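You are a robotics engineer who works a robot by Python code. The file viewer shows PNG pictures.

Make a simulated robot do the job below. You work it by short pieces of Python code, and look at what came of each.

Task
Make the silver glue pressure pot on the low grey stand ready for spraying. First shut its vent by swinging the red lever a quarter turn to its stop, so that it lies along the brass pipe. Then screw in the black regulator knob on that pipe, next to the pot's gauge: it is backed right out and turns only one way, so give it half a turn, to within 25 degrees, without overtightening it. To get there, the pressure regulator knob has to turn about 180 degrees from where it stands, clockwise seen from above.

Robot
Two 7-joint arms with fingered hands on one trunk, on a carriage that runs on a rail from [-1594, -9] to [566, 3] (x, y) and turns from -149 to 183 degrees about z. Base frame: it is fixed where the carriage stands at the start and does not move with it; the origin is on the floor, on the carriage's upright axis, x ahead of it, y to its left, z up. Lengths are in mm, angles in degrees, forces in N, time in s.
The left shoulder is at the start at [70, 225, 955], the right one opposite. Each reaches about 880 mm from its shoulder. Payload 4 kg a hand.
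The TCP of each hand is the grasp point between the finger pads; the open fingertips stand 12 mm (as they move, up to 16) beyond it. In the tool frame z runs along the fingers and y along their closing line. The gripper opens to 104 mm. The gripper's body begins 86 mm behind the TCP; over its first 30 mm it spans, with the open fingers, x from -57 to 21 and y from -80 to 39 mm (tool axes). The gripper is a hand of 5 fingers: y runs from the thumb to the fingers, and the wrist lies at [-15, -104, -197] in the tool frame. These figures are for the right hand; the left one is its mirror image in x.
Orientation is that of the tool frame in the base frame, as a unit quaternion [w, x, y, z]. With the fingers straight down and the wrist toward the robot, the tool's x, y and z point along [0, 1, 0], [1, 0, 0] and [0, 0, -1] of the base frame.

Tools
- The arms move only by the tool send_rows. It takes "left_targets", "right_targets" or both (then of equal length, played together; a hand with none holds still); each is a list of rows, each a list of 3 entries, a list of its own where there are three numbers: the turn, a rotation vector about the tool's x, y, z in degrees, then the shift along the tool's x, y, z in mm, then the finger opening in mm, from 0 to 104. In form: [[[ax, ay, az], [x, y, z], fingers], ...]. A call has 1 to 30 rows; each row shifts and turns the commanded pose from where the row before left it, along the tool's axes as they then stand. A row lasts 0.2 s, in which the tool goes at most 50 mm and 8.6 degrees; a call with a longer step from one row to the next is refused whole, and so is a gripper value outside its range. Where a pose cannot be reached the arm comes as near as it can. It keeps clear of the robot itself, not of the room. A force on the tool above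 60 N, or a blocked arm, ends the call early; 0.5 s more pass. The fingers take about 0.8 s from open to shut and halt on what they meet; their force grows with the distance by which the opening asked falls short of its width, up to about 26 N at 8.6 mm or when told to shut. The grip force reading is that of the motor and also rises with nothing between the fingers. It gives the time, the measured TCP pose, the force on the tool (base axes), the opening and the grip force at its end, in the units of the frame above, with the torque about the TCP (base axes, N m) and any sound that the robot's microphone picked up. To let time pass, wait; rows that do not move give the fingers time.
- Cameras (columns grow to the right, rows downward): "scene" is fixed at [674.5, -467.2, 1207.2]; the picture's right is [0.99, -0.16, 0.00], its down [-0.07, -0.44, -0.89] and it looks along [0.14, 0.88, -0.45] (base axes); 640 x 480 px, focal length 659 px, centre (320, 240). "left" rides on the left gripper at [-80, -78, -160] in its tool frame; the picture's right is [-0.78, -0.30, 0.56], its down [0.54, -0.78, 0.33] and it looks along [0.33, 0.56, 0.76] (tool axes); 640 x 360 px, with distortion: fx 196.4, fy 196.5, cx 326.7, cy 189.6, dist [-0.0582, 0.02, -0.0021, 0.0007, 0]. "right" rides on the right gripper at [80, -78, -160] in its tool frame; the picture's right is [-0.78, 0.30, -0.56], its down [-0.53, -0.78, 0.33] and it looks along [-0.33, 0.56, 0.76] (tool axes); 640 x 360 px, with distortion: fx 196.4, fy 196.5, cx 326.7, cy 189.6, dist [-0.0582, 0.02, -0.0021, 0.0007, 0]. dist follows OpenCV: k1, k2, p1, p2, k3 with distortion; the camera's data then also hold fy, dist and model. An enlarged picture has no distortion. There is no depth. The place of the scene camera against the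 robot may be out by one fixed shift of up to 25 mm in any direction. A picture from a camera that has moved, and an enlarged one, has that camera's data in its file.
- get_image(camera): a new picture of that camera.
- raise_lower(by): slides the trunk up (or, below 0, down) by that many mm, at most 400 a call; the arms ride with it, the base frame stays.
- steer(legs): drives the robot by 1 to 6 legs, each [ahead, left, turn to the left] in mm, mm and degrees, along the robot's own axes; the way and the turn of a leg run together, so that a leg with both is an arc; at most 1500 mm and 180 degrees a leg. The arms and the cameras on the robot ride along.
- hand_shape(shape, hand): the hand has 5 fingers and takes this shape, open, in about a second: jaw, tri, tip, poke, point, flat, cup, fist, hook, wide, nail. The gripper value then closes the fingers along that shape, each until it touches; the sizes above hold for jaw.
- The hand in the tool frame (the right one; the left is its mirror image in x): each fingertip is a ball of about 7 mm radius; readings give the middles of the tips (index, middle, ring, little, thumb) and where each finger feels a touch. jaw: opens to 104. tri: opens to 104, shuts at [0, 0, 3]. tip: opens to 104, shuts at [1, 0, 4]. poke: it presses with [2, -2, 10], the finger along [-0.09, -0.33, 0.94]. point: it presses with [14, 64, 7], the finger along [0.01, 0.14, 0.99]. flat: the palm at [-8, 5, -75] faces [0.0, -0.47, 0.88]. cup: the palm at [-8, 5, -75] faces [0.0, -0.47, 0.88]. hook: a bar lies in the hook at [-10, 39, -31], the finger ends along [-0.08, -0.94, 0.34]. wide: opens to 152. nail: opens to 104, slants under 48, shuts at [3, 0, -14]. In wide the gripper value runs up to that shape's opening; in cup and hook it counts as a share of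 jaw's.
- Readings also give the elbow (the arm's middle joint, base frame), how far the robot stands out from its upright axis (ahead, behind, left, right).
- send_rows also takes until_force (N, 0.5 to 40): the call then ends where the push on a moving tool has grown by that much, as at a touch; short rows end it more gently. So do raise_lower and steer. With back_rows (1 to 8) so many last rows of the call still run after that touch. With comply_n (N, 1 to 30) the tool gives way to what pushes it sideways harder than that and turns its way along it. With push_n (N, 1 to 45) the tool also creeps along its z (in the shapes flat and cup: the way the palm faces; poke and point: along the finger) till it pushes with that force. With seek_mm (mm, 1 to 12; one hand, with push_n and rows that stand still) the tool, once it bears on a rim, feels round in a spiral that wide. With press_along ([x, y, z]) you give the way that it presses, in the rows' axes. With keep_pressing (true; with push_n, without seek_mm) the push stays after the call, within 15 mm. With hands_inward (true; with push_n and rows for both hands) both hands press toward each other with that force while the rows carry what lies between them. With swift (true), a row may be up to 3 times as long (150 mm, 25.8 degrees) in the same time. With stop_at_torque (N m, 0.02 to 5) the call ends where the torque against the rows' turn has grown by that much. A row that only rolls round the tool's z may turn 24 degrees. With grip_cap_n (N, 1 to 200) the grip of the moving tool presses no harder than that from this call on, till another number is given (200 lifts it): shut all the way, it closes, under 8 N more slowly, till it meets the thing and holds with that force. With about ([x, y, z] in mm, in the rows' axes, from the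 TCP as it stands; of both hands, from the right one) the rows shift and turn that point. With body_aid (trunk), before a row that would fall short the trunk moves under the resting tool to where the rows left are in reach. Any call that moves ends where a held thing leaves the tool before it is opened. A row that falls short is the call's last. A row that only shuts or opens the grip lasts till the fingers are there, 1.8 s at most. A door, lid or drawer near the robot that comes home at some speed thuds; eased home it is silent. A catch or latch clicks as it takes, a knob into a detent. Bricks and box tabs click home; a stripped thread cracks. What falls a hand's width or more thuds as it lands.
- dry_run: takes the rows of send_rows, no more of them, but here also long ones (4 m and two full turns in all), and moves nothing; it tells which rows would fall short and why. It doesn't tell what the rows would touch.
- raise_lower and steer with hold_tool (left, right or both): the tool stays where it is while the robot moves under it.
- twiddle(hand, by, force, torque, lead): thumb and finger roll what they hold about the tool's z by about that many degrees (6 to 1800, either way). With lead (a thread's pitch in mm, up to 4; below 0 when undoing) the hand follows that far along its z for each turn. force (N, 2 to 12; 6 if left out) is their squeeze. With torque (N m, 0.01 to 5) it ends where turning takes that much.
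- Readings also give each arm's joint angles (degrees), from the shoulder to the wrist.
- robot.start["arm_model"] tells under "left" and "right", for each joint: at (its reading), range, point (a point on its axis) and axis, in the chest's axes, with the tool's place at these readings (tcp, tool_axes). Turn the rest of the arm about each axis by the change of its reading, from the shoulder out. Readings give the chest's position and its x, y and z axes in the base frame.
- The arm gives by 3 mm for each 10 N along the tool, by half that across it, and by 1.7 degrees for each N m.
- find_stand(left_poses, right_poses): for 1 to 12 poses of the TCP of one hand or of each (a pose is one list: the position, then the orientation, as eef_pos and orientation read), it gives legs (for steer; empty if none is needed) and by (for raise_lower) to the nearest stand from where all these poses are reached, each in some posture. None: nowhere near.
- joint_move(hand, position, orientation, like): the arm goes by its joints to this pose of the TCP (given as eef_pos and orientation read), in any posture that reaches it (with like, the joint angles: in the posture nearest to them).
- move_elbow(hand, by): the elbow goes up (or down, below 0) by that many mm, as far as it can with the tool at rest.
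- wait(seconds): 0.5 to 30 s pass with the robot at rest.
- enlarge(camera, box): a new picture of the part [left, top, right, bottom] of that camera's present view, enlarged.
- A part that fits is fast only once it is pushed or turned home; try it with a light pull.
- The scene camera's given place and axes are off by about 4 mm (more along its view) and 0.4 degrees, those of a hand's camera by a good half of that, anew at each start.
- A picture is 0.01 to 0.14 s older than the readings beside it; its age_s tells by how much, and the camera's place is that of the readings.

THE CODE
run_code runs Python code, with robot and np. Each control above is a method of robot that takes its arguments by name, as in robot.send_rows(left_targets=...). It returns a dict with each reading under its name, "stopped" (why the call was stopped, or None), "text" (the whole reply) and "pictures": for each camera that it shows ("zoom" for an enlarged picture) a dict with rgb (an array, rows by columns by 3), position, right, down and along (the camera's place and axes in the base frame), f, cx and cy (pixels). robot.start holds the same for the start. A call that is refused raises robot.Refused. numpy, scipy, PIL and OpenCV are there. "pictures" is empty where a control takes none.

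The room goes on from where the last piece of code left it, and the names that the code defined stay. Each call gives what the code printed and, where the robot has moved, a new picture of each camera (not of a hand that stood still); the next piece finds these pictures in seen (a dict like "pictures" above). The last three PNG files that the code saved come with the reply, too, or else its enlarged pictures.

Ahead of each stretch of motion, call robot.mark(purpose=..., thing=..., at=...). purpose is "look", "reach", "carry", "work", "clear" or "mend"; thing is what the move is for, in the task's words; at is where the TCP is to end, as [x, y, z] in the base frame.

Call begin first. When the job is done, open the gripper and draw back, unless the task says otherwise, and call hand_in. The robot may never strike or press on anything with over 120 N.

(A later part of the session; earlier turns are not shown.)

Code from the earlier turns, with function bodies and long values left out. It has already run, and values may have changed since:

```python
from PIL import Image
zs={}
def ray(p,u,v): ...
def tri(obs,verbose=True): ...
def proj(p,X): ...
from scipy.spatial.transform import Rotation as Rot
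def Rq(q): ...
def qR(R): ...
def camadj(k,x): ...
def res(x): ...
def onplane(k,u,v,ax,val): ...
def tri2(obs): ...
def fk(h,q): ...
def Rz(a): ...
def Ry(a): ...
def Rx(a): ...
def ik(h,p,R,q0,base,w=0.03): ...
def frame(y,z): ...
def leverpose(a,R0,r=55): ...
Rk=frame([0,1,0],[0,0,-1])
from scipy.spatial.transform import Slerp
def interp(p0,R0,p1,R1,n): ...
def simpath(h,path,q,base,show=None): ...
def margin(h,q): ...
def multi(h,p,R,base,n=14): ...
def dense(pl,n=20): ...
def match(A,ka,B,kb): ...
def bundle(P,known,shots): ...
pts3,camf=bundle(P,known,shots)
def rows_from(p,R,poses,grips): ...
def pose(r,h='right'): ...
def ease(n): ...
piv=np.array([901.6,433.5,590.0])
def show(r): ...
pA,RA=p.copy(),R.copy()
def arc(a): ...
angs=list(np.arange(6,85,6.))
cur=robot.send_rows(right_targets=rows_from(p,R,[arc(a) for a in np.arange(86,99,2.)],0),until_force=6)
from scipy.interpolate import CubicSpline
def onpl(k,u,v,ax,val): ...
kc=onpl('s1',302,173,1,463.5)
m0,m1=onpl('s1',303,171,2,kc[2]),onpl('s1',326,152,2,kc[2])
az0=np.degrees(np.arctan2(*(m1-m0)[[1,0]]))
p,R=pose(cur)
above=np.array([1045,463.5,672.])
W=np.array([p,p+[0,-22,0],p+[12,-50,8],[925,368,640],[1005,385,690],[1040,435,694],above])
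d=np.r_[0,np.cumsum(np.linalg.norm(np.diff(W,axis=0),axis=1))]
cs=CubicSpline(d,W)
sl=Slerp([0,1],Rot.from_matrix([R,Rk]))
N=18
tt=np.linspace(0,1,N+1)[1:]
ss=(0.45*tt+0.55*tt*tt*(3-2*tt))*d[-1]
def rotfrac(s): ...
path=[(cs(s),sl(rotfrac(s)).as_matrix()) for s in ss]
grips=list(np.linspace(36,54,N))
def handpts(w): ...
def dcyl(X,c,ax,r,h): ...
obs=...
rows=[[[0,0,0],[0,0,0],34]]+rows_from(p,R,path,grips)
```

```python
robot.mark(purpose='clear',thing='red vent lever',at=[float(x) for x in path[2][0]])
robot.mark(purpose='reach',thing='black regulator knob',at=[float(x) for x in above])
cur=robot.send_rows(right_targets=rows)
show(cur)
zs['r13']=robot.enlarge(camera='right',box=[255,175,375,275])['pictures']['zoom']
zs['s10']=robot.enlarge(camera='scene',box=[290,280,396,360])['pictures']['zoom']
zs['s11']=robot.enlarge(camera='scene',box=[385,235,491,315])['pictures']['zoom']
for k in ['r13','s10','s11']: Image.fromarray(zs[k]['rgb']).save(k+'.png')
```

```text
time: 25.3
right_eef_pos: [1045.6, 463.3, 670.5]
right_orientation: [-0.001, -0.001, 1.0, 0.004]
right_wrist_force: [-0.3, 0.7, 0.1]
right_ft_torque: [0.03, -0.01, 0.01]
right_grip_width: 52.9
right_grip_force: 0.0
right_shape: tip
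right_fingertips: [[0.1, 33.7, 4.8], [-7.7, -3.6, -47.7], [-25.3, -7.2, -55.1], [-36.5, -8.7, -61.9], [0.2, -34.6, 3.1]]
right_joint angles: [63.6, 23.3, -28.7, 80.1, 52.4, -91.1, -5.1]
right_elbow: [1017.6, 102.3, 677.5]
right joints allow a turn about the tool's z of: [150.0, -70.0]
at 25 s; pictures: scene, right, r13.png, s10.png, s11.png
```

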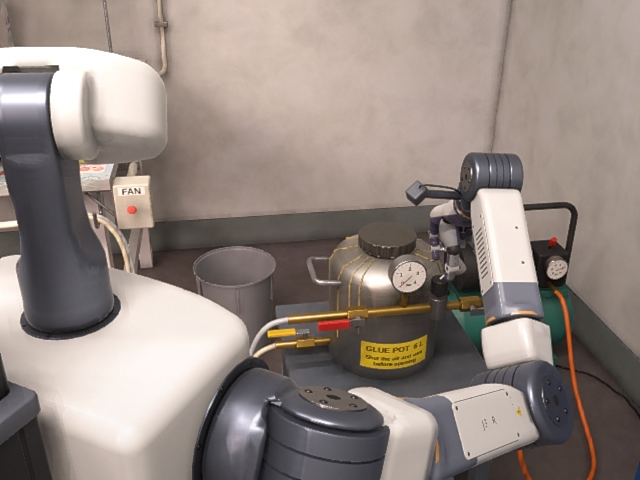

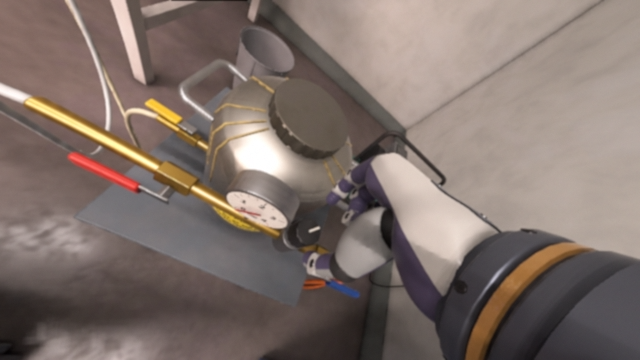

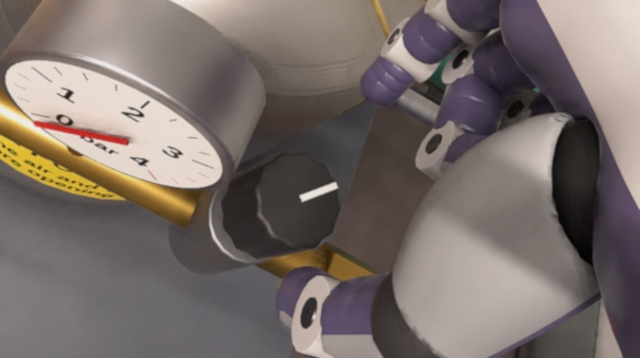

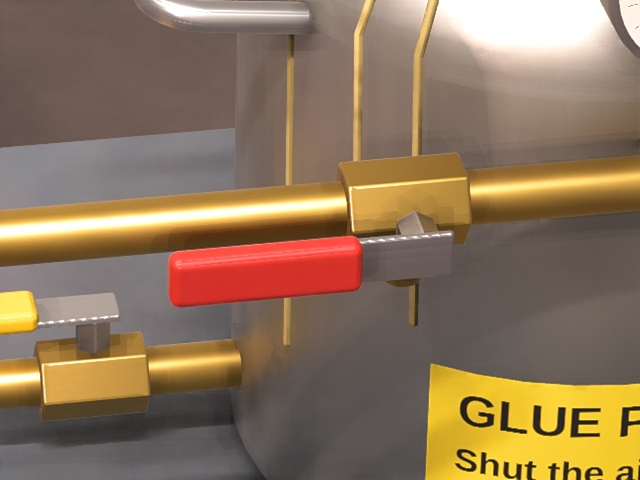

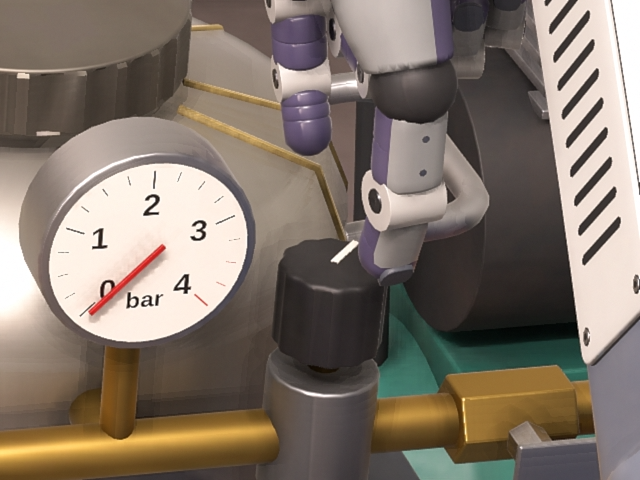

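```python
def tri3(obs):
    A=np.zeros((3,3));b=np.zeros(3);rs=[]
    for k,u,v in obs:
        o,d=ray(camf(k),u,v);M=np.eye(3)-np.outer(d,d);A+=M;b+=M@o;rs.append((o,M))
    x=np.linalg.solve(A,b)
    return np.round(x,1),[round(float(np.linalg.norm(M@(x-o))),1) for o,M in rs]
print(tri3([('r13',301,198),('s11',333,261)]),tri3([('r13',337,186),('s1',326,152)]))
print('centre',onpl('r13',298,199,2,644.7))
a,b=onpl('r13',301,198,2,644.7),onpl('r13',337,186,2,644.7);print(a,b,np.degrees(np.arctan2(*(b-a)[[1,0]])))
p,R=pose(cur)
for i in (0,4): 
    X=p+R@np.array(cur['right_fingertips'][i]);print(X,proj(camf('r13'),X),proj(camf('s11'),X))
print(tri3([('r13',381,85),('s11',307,132)]),tri3([('r13',300,292),('s11',384,256)]))
```

```text
(array([1042.8,  459.1,  648. ]), [0.1, 0.1]) (array([1052.8,  468.7,  647.9]), [0.1, 0.1])
centre [1043.50813981  459.7673176   644.7       ]
[1044.32014946  460.5362854   644.7       ] [1054.49953872  470.17610016  644.7       ] 43.44051724737478
[1045.42323298  497.03704313  665.97002494] [377.10116929  84.23631464] [305.26859853 140.5863089 ]
[1045.46269807  428.72556814  667.12363957] [304.41665824 294.82305984] [385.81115418 255.39791824]
(array([1044.8,  494.9,  669.9]), [0.0, 0.0]) (array([1044.7,  429. ,  666.6]), [0.4, 0.4])
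at 25 s; pictures: none, as the robot has not moved
```

```python
g=np.array([1044,461.3,638.5])
path=[(p+(g-p)*np.array([min(1,2*t),min(1,2*t),t]),Rk) for t in ease(4)]
robot.mark(purpose='reach',thing='black regulator knob',at=[float(x) for x in g])
cur=robot.send_rows(right_targets=rows_from(p,R,path,[52,50,47,44]))
show(cur)
f=np.linalg.norm(cur['right_wrist_force'])
if f<4 and not cur['stopped']:
    robot.mark(purpose='work',thing='black regulator knob',at=[float(x) for x in g])
    cur=robot.twiddle(hand='right',by=120,force=8)
    show(cur)
zs['r14']=robot.enlarge(camera='right',box=[275,185,365,260])['pictures']['zoom']
zs['s12']=robot.enlarge(camera='scene',box=[385,235,491,315])['pictures']['zoom']
for k in ['r14','s12']: Image.fromarray(zs[k]['rgb']).save(k+'.png')
```

```text
time: 26.5
right_eef_pos: [1045.5, 461.3, 638.9]
right_orientation: [-0.003, -0.001, 1.0, -0.001]
right_wrist_force: [0.7, 0.4, 0.4]
right_ft_torque: [-0.03, 0.02, -0.02]
right_grip_width: 44.5
right_grip_force: 0.1
right_shape: tip
right_fingertips: [[0.3, 29.1, 4.0], [-7.7, -3.6, -47.7], [-25.3, -7.2, -55.1], [-36.1, -7.3, -61.3], [-0.4, -30.6, 2.9]]
right_joint angles: [59.9, 23.9, -29.0, 81.2, 51.6, -88.8, -5.5]
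right_elbow: [1014.8, 93.5, 662.0]
right joints allow a turn about the tool's z of: [80.0, -70.0]
time: 37.8
right_eef_pos: [1045.7, 461.2, 639.0]
right_orientation: [-0.003, 0.0, 1.0, -0.001]
right_wrist_force: [0.1, -0.2, -0.4]
right_mean force: [0.47, -0.31, 0.04]
right_ft_torque: [0.01, 0.02, -0.01]
right_grip_width: 34.2
right_grip_force: 0.0
right_shape: tip
right_fingertips: [[4.5, 23.0, 3.7], [-8.5, -2.6, -50.9], [-24.9, -7.1, -58.3], [-36.2, -6.8, -64.3], [-4.6, -23.9, 3.5]]
right_joint angles: [59.9, 23.9, -29.0, 81.2, 51.6, -88.8, -5.5]
right_elbow: [1014.8, 93.5, 662.0]
fingers rolled: 118.0
strokes: 4
at 39 s; pictures: scene, right, r14.png, s12.png
```

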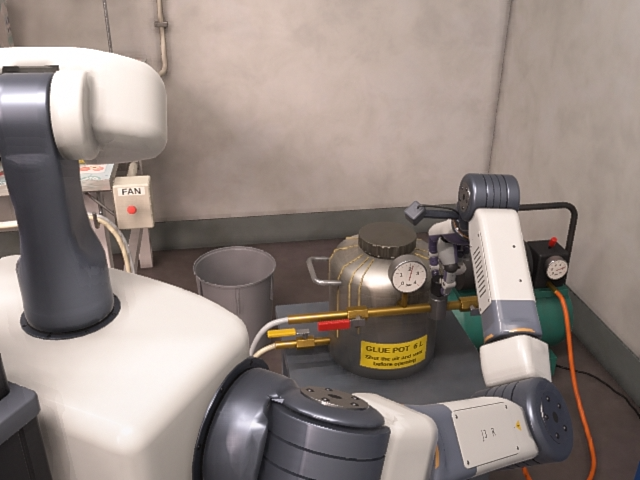

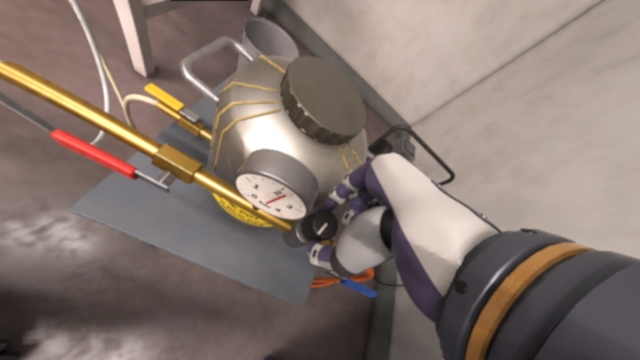

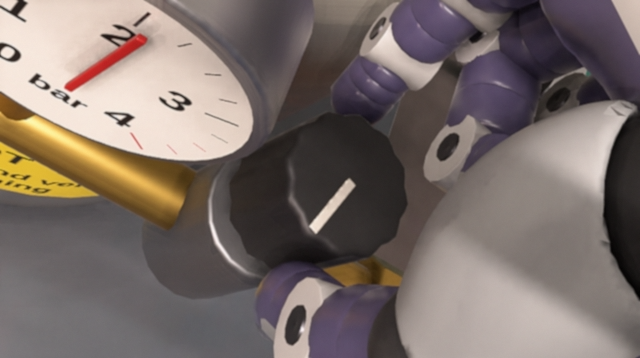

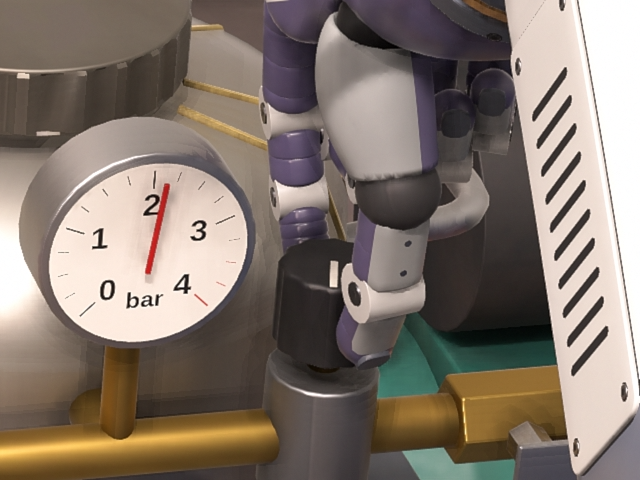

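```python
def az(k,a,b,z=645.5):
    a,b=onpl(k,*a,2,z),onpl(k,*b,2,z);return np.degrees(np.arctan2(*(b-a)[[1,0]]))
a1=az('r14',(351,182),(313,231));a2=az('s12',(334,261),(334,287))
print(a1,a2,43.3-a1,43.3-a2)
```

```text
-108.11463980316898 -108.74989819516796 151.414639803169 152.04989819516794
at 39 s; pictures: none, as the robot has not moved
```

```python
robot.mark(purpose='work',thing='black regulator knob',at=[float(x) for x in g])
cur=robot.twiddle(hand='right',by=22,force=8)
show(cur)
zs['r15']=robot.enlarge(camera='right',box=[275,185,365,260])['pictures']['zoom']
zs['s13']=robot.enlarge(camera='scene',box=[385,235,491,315])['pictures']['zoom']
for k in ['r15','s13']: Image.fromarray(zs[k]['rgb']).save(k+'.png')
```

```text
time: 47.2
right_eef_pos: [1045.9, 461.2, 639.0]
right_orientation: [-0.003, 0.0, 1.0, -0.001]
right_wrist_force: [-0.4, -1.1, -0.2]
right_mean force: [-0.23, -0.22, 0.29]
right_ft_torque: [0.01, -0.01, -0.04]
right_grip_width: 32.7
right_grip_force: 0.1
right_shape: tip
right_fingertips: [[6.8, 22.4, 3.9], [-9.8, -2.8, -51.1], [-24.5, -4.7, -58.8], [-36.6, -6.9, -64.5], [-6.8, -24.0, 2.8]]
right_joint angles: [59.9, 23.9, -29.0, 81.2, 51.6, -88.8, -5.5]
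right_elbow: [1014.8, 93.5, 662.0]
fingers rolled: 21.0
strokes: 2
at 47 s; pictures: scene, right, r15.png, s13.png
```

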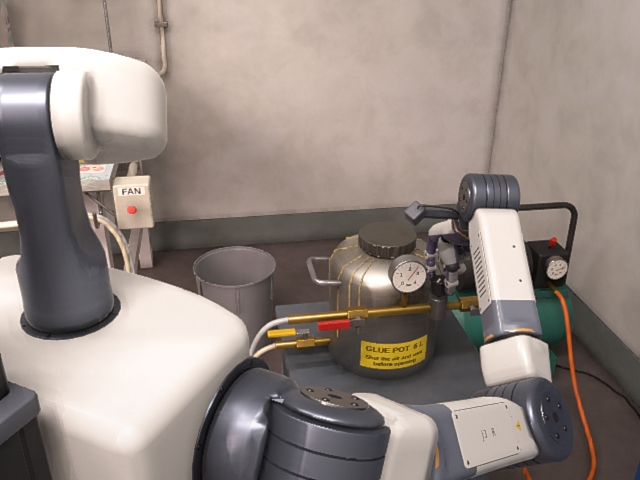

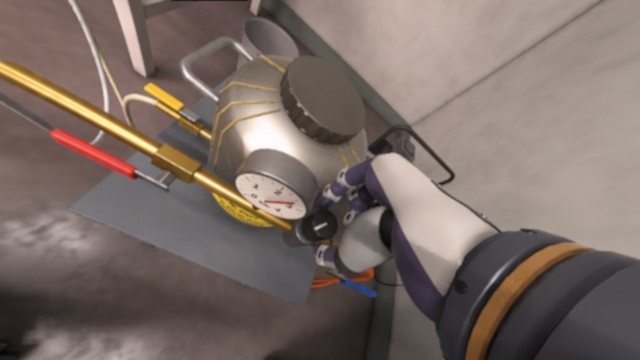

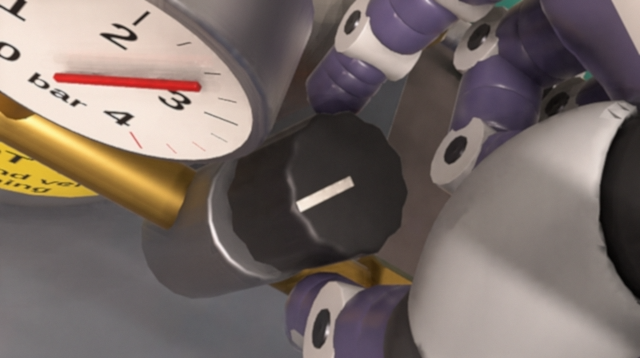

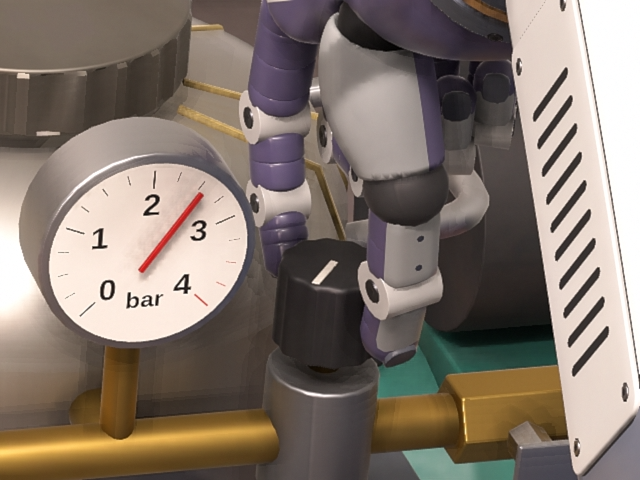

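```python
a1=az('r15',(352,182),(298,206));a2=az('s13',(335,262),(315,283))
print(43.3-a1,43.3-a2)
if abs(43.3-a1-180)<12:
    p,R=pose(cur)
    W=np.array([p,p+[0,0,25],p+[2,-8,62],p+[5,-45,105],p+[8,-110,130]])
    d=np.r_[0,np.cumsum(np.linalg.norm(np.diff(W,axis=0),axis=1))];cs=CubicSpline(d,W)
    path=[(cs(t*d[-1]),R) for t in ease(9)]
    grips=[54,56,60,68,80,92,100,104,104]
    for (q,Rr),w in zip(path,grips):
        print(np.round(q),{n:round(min(dcyl(q+Rr@np.array(t,float),*o)-r for t,r in handpts(w))) for n,o in obs.items()})
    rows=[[[0,0,0],[0,0,0],54]]+rows_from(p,R,path,grips)
    dr=robot.dry_run(right_targets=rows)['text'];print(dr)
    if 'every row is in reach' in dr:
        robot.mark(purpose='clear',thing='black regulator knob',at=[float(x) for x in W[-1]])
        cur=robot.send_rows(right_targets=rows);show(cur)
        zs['s14']=robot.enlarge(camera='scene',box=[280,210,520,390])['pictures']['zoom']
        zs['s15']=robot.enlarge(camera='scene',box=[390,250,496,330])['pictures']['zoom']
        zs['r16']=robot.enlarge(camera='right',box=[120,90,360,260])['pictures']['zoom']
        for k in ['s14','s15','r16']: Image.fromarray(zs[k]['rgb']).save(k+'.png')
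```

```text
175.216356583633 175.37363767074214
[1046.  461.  645.] {'gauge': 28, 'knob': 7, 'pipe': 37, 'pot': 14, 'lid': 30}
[1046.  461.  663.] {'gauge': 26, 'knob': 14, 'pipe': 53, 'pot': 31, 'lid': 35}
[1047.  458.  688.] {'gauge': 33, 'knob': 34, 'pipe': 75, 'pot': 56, 'lid': 49}
[1049.  446.  715.] {'gauge': 44, 'knob': 59, 'pipe': 99, 'pot': 84, 'lid': 71}
[1050.  424.  738.] {'gauge': 59, 'knob': 82, 'pipe': 120, 'pot': 109, 'lid': 97}
[1052.  398.  755.] {'gauge': 73, 'knob': 99, 'pipe': 137, 'pot': 131, 'lid': 121}
[1053.  374.  764.] {'gauge': 82, 'knob': 109, 'pipe': 149, 'pot': 146, 'lid': 142}
[1054.  357.  768.] {'gauge': 89, 'knob': 116, 'pipe': 156, 'pot': 156, 'lid': 154}
[1054.  351.  769.] {'gauge': 92, 'knob': 118, 'pipe': 158, 'pot': 159, 'lid': 159}
every row is in reach
right fingertips at the last pose, as now bent (base frame): [[1044.0, 373.0, 765.0], [1060.0, 348.0, 820.0], [1076.0, 346.0, 828.0], [1088.0, 344.0, 834.0], [1058.0, 327.0, 766.0]]
time: 50.1
right_eef_pos: [1049.3, 351.3, 769.4]
right_orientation: [-0.003, -0.001, 1.0, 0.0]
right_wrist_force: [-0.1, 0.3, -0.1]
right_ft_torque: [0.02, -0.03, -0.04]
right_grip_width: 96.2
right_grip_force: 0.0
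right_shape: tip
right_fingertips: [[0.2, 58.7, 2.3], [-8.6, -2.7, -47.5], [-24.7, -6.6, -55.7], [-37.4, -7.9, -60.2], [-0.4, -60.0, 2.1]]
right_joint angles: [70.8, 40.1, -29.7, 95.3, 71.0, -100.5, 4.1]
right_elbow: [1067.4, 25.2, 737.4]
right joints allow a turn about the tool's z of: [170.0, -90.0]
at 52 s; pictures: scene, right, s14.png, s15.png, r16.png
```

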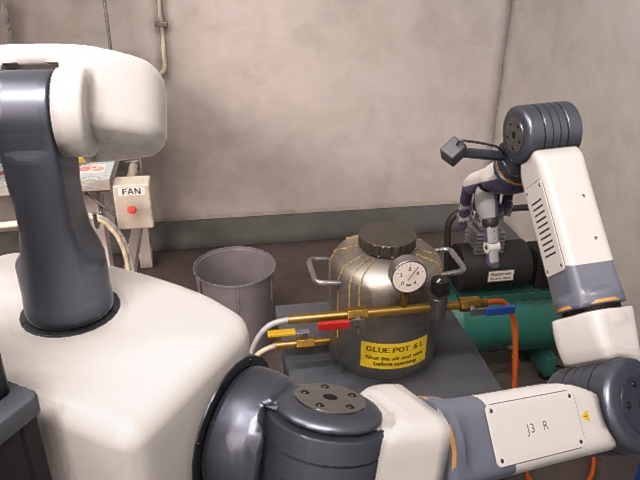

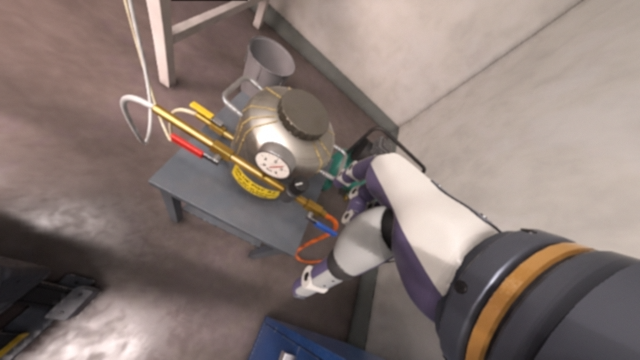

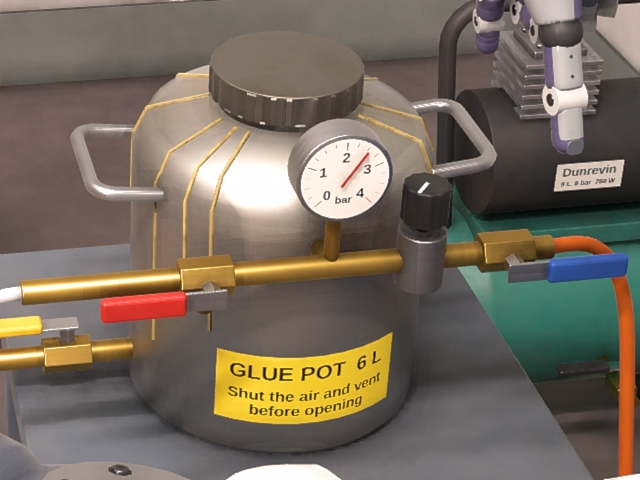

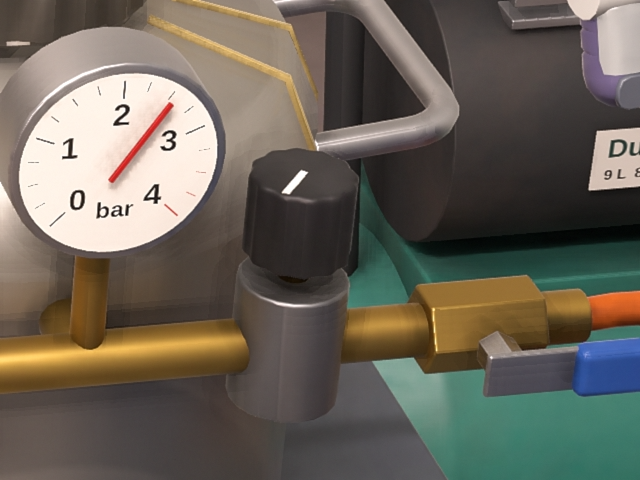

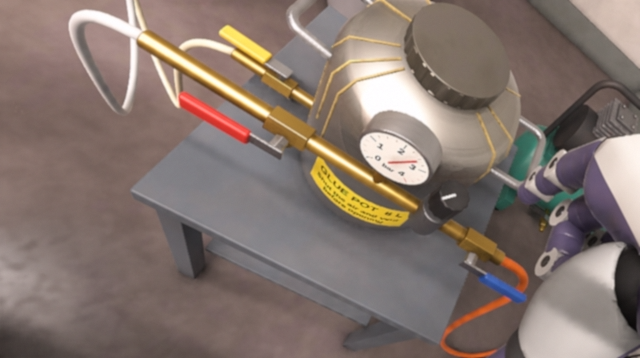

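Request:
hand_in()

```text
Handed in.
```

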